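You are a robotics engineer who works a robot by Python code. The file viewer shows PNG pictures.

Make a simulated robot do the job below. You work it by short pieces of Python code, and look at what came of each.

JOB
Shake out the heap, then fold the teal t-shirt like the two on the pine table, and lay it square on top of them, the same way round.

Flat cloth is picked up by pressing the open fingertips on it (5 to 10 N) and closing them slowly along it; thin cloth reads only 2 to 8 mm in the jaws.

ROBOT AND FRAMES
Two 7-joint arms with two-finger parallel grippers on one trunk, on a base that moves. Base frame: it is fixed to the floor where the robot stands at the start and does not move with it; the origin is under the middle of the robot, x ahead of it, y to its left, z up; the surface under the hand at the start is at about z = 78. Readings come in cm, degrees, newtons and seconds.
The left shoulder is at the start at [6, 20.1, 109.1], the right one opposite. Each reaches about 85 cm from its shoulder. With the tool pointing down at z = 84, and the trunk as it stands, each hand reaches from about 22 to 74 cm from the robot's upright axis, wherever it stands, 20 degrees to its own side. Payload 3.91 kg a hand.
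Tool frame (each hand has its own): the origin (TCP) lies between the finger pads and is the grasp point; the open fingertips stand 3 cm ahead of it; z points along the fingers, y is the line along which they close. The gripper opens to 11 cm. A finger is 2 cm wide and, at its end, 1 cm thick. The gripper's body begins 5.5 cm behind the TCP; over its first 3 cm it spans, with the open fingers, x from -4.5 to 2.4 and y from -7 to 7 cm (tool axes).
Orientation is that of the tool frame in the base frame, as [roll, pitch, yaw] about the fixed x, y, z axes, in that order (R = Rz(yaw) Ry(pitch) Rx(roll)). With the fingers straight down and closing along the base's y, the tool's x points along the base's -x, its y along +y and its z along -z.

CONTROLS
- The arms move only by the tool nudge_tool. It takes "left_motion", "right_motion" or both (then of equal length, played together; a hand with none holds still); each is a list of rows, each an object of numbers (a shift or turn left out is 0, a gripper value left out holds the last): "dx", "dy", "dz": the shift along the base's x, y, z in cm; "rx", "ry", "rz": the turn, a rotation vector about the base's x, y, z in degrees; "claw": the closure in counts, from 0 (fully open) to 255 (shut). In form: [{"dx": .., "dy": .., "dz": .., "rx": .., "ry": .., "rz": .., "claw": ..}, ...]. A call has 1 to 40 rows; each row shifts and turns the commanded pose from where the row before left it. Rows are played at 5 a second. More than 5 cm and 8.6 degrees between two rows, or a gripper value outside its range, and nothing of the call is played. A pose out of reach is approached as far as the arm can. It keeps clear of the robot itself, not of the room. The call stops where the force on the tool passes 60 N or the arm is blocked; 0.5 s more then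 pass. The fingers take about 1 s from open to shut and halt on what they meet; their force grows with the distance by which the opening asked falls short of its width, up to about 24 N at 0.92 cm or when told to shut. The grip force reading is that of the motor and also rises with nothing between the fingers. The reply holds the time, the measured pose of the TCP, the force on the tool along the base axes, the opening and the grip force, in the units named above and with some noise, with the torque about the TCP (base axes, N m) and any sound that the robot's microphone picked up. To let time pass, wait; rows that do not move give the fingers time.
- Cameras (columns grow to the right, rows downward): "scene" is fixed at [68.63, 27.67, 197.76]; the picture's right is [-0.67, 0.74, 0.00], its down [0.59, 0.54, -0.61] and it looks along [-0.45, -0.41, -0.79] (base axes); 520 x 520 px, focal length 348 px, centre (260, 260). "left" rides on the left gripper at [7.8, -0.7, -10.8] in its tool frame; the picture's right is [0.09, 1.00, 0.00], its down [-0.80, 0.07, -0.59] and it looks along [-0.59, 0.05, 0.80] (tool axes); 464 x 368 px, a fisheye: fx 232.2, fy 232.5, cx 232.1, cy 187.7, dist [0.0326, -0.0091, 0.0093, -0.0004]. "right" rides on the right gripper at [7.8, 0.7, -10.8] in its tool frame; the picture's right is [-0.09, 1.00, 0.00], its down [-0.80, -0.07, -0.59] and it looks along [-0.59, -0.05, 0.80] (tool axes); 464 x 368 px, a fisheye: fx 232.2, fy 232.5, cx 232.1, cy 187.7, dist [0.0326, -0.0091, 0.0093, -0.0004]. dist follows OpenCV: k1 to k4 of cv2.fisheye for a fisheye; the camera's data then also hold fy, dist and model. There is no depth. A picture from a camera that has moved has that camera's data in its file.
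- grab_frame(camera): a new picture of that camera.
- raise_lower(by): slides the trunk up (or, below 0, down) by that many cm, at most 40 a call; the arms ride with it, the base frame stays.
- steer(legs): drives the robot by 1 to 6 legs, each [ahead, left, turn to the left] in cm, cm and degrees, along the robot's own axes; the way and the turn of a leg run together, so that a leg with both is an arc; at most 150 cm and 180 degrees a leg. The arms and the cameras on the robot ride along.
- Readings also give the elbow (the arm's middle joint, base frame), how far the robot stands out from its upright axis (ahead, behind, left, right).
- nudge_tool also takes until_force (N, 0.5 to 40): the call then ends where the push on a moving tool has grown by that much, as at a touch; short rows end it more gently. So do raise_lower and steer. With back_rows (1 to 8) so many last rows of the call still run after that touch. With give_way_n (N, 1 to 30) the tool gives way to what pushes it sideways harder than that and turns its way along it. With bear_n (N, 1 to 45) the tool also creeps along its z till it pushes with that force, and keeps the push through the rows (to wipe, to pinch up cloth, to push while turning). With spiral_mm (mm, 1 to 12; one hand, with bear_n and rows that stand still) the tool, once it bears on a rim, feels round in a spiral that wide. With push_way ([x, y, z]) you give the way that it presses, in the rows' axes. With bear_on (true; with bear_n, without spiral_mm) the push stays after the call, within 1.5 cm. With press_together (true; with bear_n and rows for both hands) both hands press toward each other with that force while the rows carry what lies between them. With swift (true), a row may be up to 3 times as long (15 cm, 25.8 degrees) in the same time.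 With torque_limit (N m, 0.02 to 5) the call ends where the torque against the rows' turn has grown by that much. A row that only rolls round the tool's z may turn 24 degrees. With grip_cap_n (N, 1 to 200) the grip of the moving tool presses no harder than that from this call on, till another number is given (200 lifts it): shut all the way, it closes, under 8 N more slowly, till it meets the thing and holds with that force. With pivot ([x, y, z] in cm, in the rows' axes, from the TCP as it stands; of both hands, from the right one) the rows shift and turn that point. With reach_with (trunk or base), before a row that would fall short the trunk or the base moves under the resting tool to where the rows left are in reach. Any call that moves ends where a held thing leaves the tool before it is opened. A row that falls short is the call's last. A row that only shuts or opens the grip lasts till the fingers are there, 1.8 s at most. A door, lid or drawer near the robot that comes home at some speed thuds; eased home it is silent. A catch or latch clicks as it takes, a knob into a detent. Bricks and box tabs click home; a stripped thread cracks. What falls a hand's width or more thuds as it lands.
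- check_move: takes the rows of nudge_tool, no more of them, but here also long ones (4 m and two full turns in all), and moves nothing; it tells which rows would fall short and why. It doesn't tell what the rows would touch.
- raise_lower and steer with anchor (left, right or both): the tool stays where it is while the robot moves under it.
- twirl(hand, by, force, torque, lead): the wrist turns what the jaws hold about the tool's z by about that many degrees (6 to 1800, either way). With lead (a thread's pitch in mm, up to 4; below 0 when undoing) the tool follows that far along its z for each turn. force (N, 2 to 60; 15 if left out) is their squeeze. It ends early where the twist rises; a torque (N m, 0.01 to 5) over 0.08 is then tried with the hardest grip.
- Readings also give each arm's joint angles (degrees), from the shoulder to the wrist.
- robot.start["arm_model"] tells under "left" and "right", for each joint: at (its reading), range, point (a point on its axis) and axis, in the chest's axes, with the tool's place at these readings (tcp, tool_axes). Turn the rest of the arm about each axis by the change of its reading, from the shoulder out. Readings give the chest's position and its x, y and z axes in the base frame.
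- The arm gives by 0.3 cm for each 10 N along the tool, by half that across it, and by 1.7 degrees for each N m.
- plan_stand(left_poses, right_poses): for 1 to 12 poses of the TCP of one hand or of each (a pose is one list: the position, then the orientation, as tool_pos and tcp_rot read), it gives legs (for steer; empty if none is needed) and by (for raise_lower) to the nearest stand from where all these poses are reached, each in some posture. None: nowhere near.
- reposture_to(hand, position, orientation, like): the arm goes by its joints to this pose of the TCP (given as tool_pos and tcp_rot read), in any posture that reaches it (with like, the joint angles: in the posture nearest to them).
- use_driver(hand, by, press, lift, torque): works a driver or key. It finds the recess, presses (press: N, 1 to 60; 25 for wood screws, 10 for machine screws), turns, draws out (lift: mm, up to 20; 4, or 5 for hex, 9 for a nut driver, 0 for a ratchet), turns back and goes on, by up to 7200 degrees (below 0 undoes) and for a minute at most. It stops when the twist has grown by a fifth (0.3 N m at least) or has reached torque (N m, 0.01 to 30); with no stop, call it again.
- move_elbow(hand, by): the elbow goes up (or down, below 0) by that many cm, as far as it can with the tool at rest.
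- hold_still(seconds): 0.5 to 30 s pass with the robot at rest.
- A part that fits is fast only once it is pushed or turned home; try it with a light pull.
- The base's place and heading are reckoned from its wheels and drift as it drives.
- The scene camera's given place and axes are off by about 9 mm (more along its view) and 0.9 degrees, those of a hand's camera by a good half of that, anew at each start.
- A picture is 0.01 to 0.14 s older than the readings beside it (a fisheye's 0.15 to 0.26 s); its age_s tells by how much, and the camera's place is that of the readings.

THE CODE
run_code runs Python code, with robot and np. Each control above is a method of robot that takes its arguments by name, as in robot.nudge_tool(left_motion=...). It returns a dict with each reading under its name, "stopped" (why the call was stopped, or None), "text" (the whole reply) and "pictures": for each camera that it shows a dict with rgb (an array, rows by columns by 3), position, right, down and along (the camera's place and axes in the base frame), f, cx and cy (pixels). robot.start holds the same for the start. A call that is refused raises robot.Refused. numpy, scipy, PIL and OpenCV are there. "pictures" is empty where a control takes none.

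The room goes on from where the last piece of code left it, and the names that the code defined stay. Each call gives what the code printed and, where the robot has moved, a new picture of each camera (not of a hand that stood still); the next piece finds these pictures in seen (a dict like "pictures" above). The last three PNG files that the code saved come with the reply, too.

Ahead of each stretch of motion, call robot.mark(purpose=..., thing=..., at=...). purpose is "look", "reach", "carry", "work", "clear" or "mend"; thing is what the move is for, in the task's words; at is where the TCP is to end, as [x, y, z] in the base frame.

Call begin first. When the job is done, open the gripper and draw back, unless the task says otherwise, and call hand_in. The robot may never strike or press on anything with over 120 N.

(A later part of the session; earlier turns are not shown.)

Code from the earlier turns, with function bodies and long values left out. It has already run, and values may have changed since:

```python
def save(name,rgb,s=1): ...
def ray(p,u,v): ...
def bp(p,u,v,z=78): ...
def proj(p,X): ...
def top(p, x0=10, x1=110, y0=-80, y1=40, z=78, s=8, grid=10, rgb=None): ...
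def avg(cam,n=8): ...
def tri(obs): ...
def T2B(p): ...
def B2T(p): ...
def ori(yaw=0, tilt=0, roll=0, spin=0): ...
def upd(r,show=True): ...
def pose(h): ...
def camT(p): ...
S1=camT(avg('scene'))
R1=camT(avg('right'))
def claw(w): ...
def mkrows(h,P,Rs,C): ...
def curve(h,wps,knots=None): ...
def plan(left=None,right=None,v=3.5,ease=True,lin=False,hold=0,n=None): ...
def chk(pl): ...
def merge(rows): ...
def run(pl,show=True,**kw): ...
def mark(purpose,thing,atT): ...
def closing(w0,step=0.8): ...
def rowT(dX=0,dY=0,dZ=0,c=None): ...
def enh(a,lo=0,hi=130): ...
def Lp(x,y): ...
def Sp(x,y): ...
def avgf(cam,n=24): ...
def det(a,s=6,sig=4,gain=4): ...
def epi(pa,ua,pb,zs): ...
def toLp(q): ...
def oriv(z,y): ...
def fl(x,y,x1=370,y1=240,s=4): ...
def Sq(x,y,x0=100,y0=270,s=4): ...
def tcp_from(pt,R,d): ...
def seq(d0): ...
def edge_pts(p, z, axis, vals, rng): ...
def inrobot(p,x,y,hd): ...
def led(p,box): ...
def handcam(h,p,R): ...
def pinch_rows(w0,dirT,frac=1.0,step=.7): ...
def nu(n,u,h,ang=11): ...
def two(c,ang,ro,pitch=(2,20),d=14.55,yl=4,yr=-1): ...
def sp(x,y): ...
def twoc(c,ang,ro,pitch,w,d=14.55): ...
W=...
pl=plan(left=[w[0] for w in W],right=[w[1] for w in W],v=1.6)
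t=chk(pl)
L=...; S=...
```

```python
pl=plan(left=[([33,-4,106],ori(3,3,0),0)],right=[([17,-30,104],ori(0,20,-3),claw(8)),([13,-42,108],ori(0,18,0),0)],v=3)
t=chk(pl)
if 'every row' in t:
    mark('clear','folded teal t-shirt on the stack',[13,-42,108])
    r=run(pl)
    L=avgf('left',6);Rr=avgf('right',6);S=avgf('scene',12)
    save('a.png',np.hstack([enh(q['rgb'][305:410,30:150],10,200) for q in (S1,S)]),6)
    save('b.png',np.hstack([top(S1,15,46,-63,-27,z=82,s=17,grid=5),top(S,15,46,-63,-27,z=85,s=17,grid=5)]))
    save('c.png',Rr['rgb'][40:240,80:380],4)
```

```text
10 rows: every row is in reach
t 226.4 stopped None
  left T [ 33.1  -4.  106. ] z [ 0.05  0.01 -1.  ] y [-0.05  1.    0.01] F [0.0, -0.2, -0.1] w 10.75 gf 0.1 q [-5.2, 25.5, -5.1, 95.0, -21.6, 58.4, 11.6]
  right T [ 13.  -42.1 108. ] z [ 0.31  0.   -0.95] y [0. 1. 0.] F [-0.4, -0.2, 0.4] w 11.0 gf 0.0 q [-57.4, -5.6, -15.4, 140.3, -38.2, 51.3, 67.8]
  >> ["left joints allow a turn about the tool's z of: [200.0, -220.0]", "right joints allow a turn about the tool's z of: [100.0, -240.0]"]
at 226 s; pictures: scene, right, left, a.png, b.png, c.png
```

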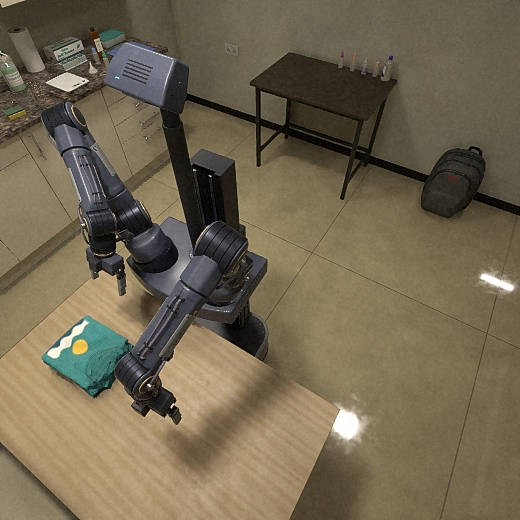

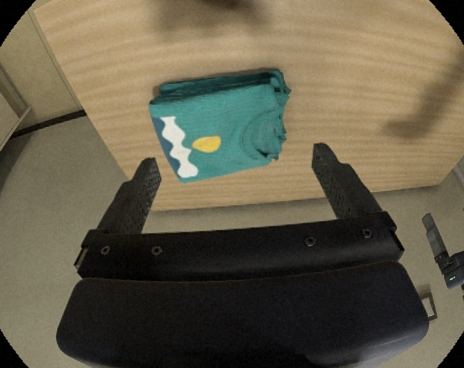

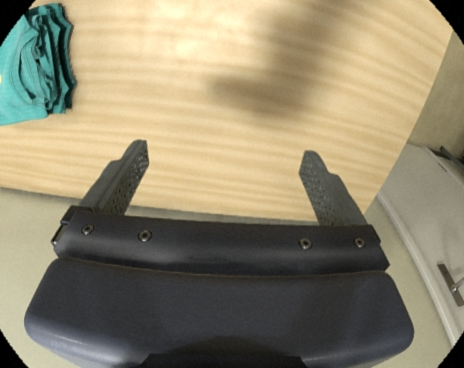

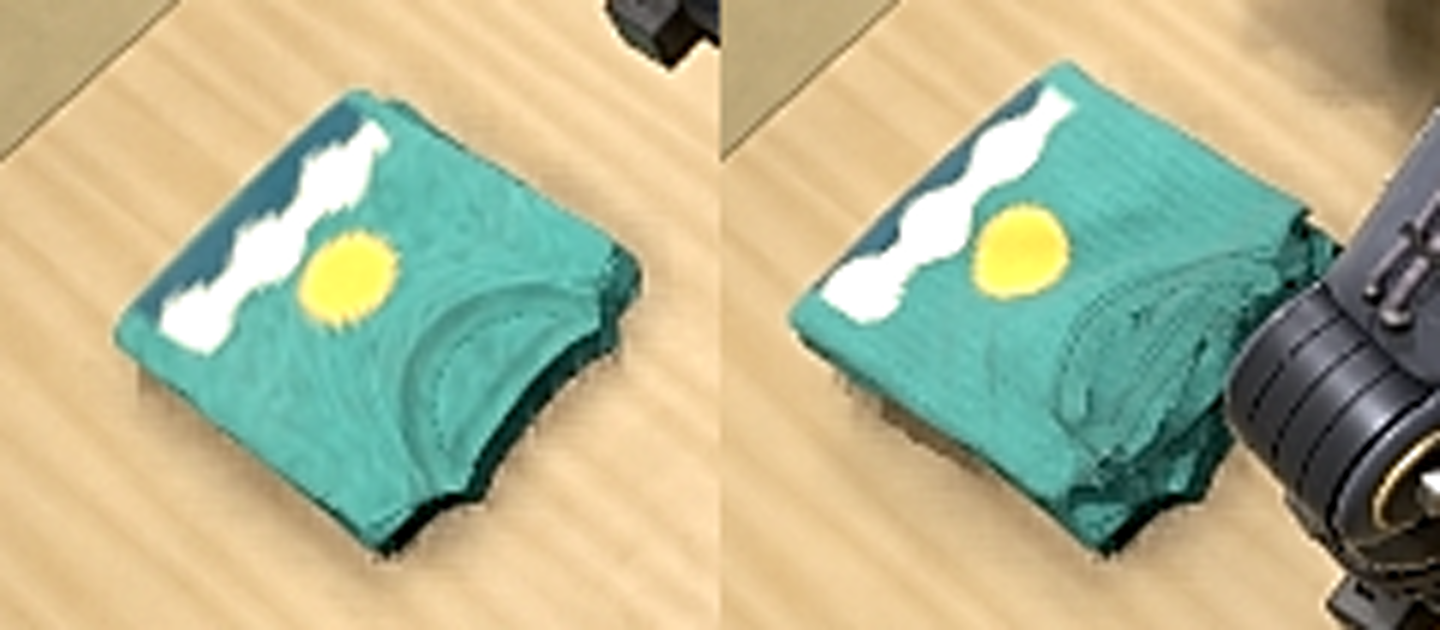

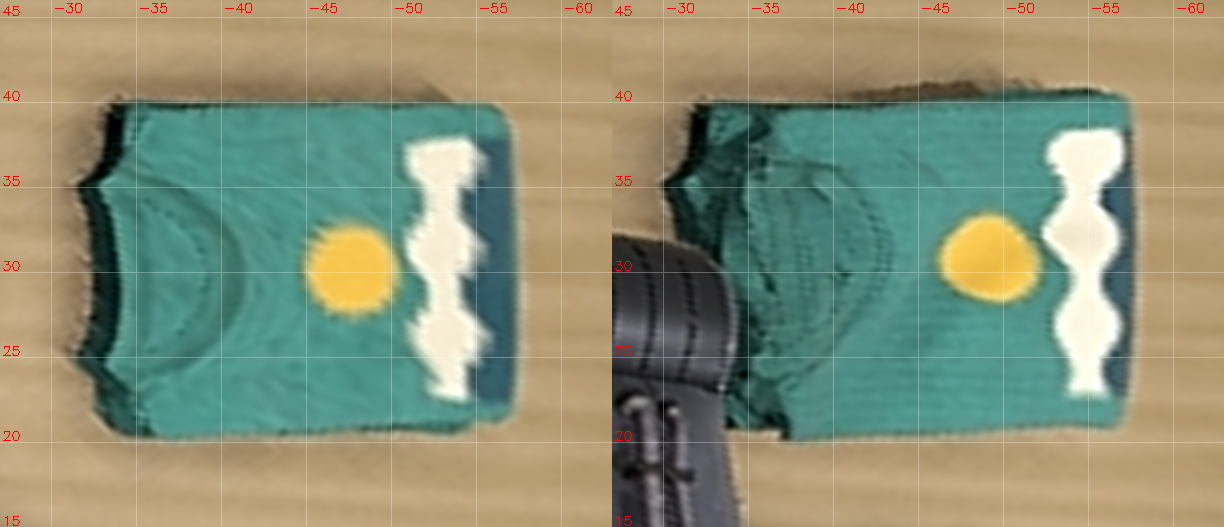

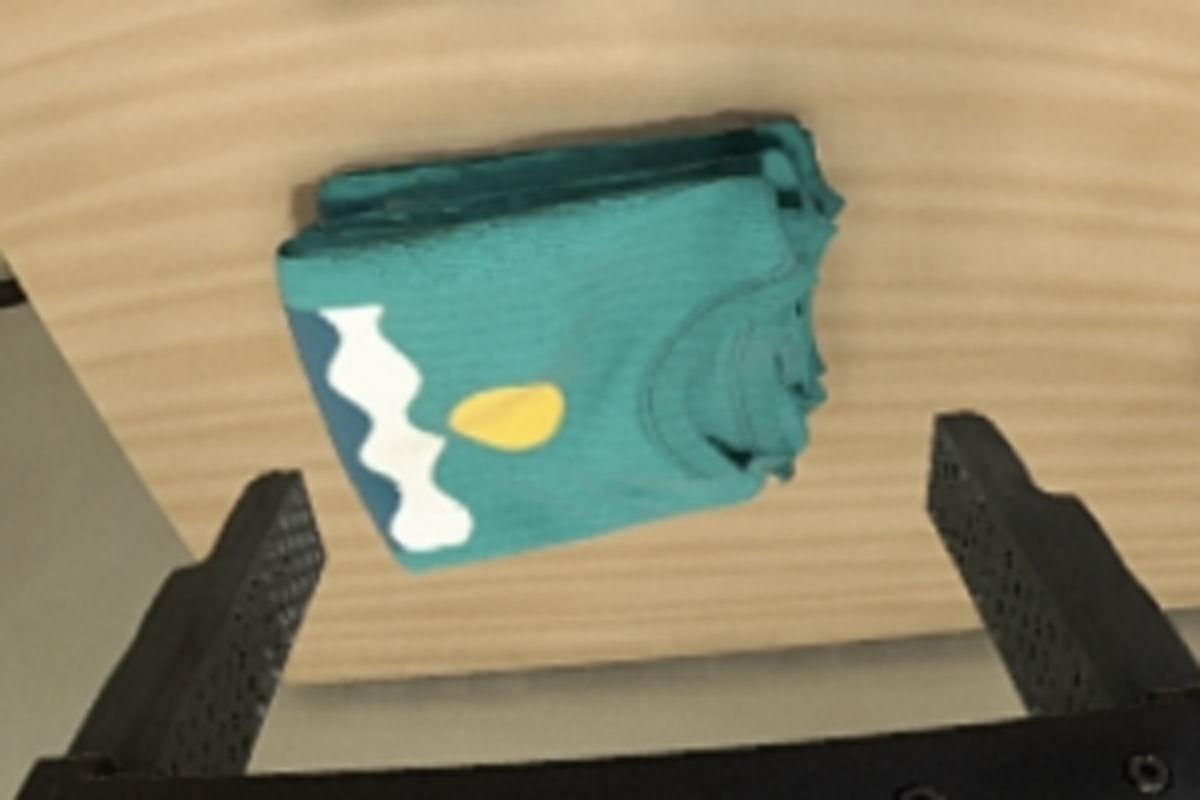

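```python
def sa(x,y): return (30+(x+.5)/6-.5,305+(y+.5)/6-.5)
def rc(x,y): return (80+(x+.5)/4-.5,40+(y+.5)/4-.5)
for n,s_,r_ in [('near fold corner',(1065-720,62),(280,255)),('far fold corner',(790-720,316),(412,572)),('near shoulder',(1303-720,210),(770,182)),('far shoulder',(1062-720,497),(765,490)),('sun',(1021-720,251),(512,415)),('print near',(1074-720,107),(382,308)),('print far',(895-720,310),(470,530))]:
    print(n,tri([(S,*sa(*s_)),(Rr,*rc(*r_))]))
print('model before:')
def r1(x,y): return (65+(x+.5)/6-.5,100+(y+.5)/6-.5)
for n,s_,r_ in [('near fold corner',(355,92),(60,358)),('near shoulder',(608,245),(600,240)),('far shoulder',(372,540),(762,718)),('print near',(388,143),(175,388))]:
    print(n,tri([(S1,*sa(*s_)),(R1,*r1(*r_))]))
save('a.png',L['rgb'][0:135,0:100],8)
save('b.png',enh(Rr['rgb'][60:190,140:300],0,170),7)
```

```text
near fold corner (array([ 21. , -55.3,  85.8]), [0.61, 0.61])
far fold corner (array([ 40. , -54.5,  87.3]), [0.67, 0.67])
near shoulder (array([ 20.2, -36.4,  86. ]), [0.52, 0.52])
far shoulder (array([ 38.6, -35.8,  84.9]), [0.59, 0.59])
sun (array([ 30.6, -47.6,  86.4]), [0.63, 0.63])
print near (array([ 23. , -51.3,  87.6]), [0.55, 0.55])
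print far (array([ 36.8, -50.4,  87.3]), [0.3, 0.3])
model before:
near fold corner (array([ 21.9, -55.5,  82.8]), [0.56, 0.56])
near shoulder (array([ 20.7, -35.3,  83.1]), [0.38, 0.38])
far shoulder (array([ 39.6, -34.4,  82.2]), [0.36, 0.36])
print near (array([ 23.2, -50.6,  83.6]), [0.52, 0.52])
at 226 s; pictures: a.png, b.png
```

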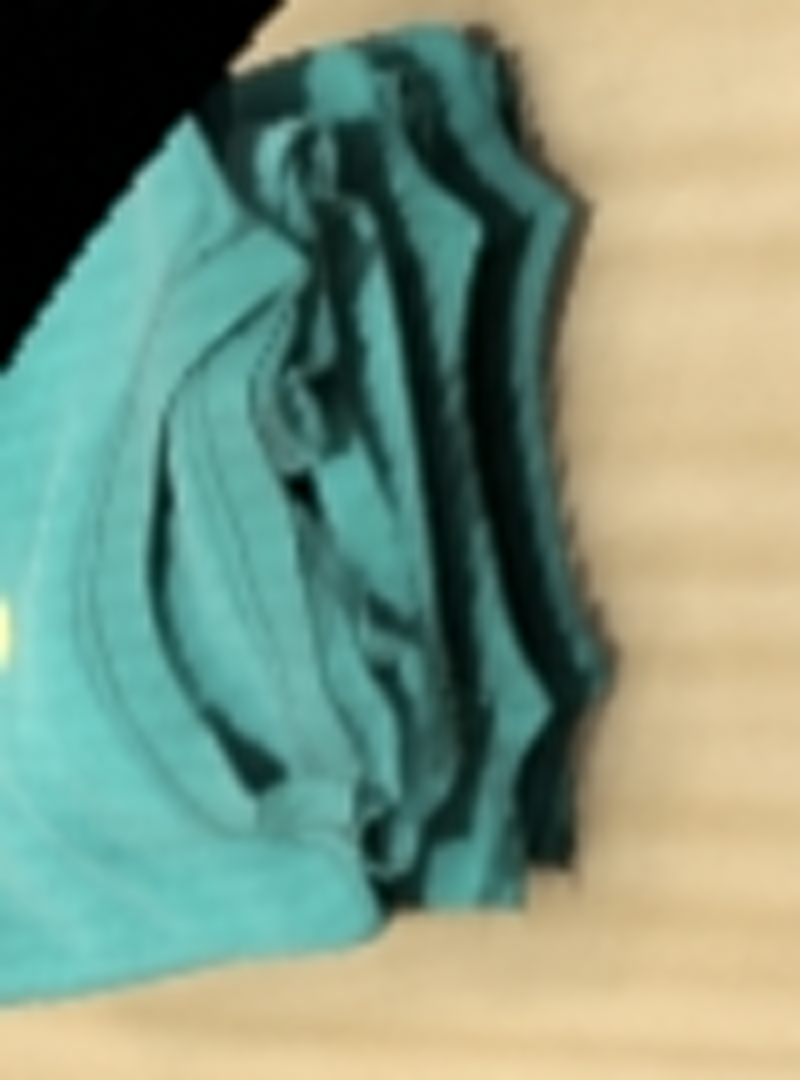

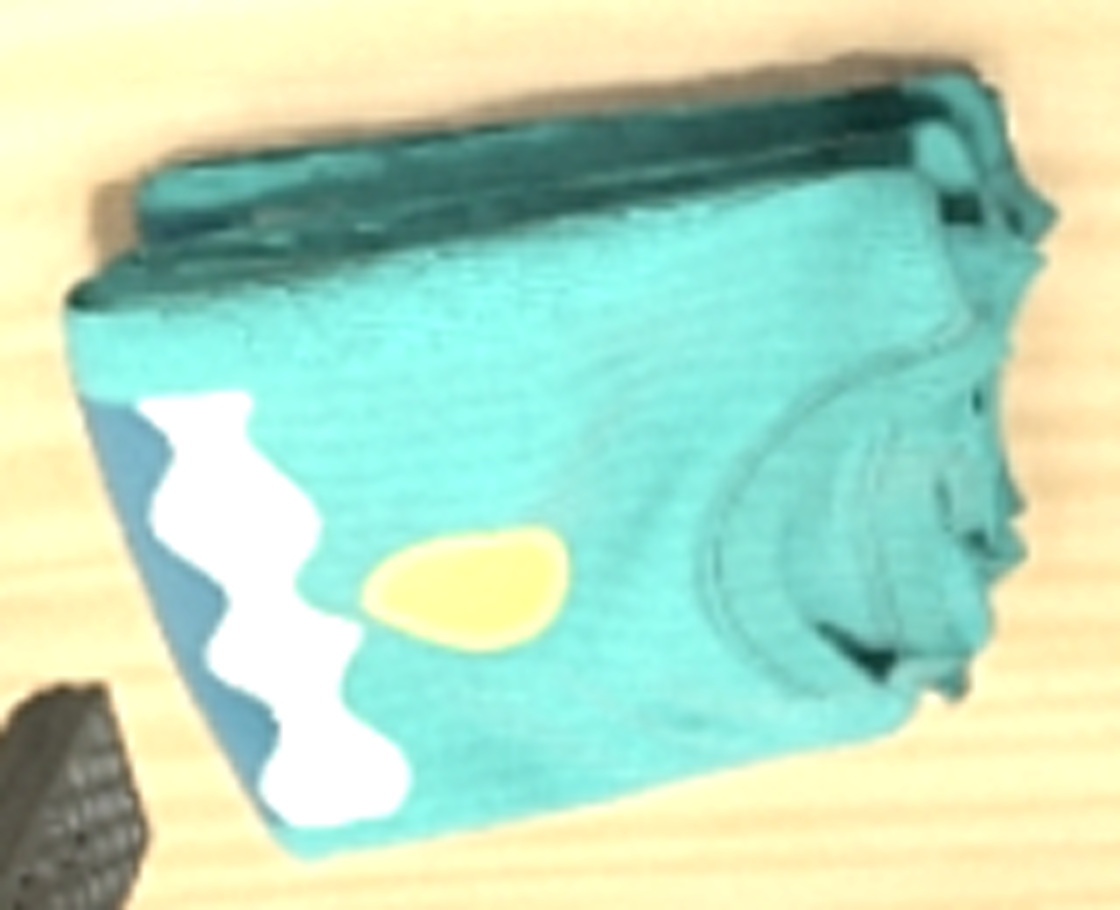

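Request:
hand_in()

```text
Handed in.
```

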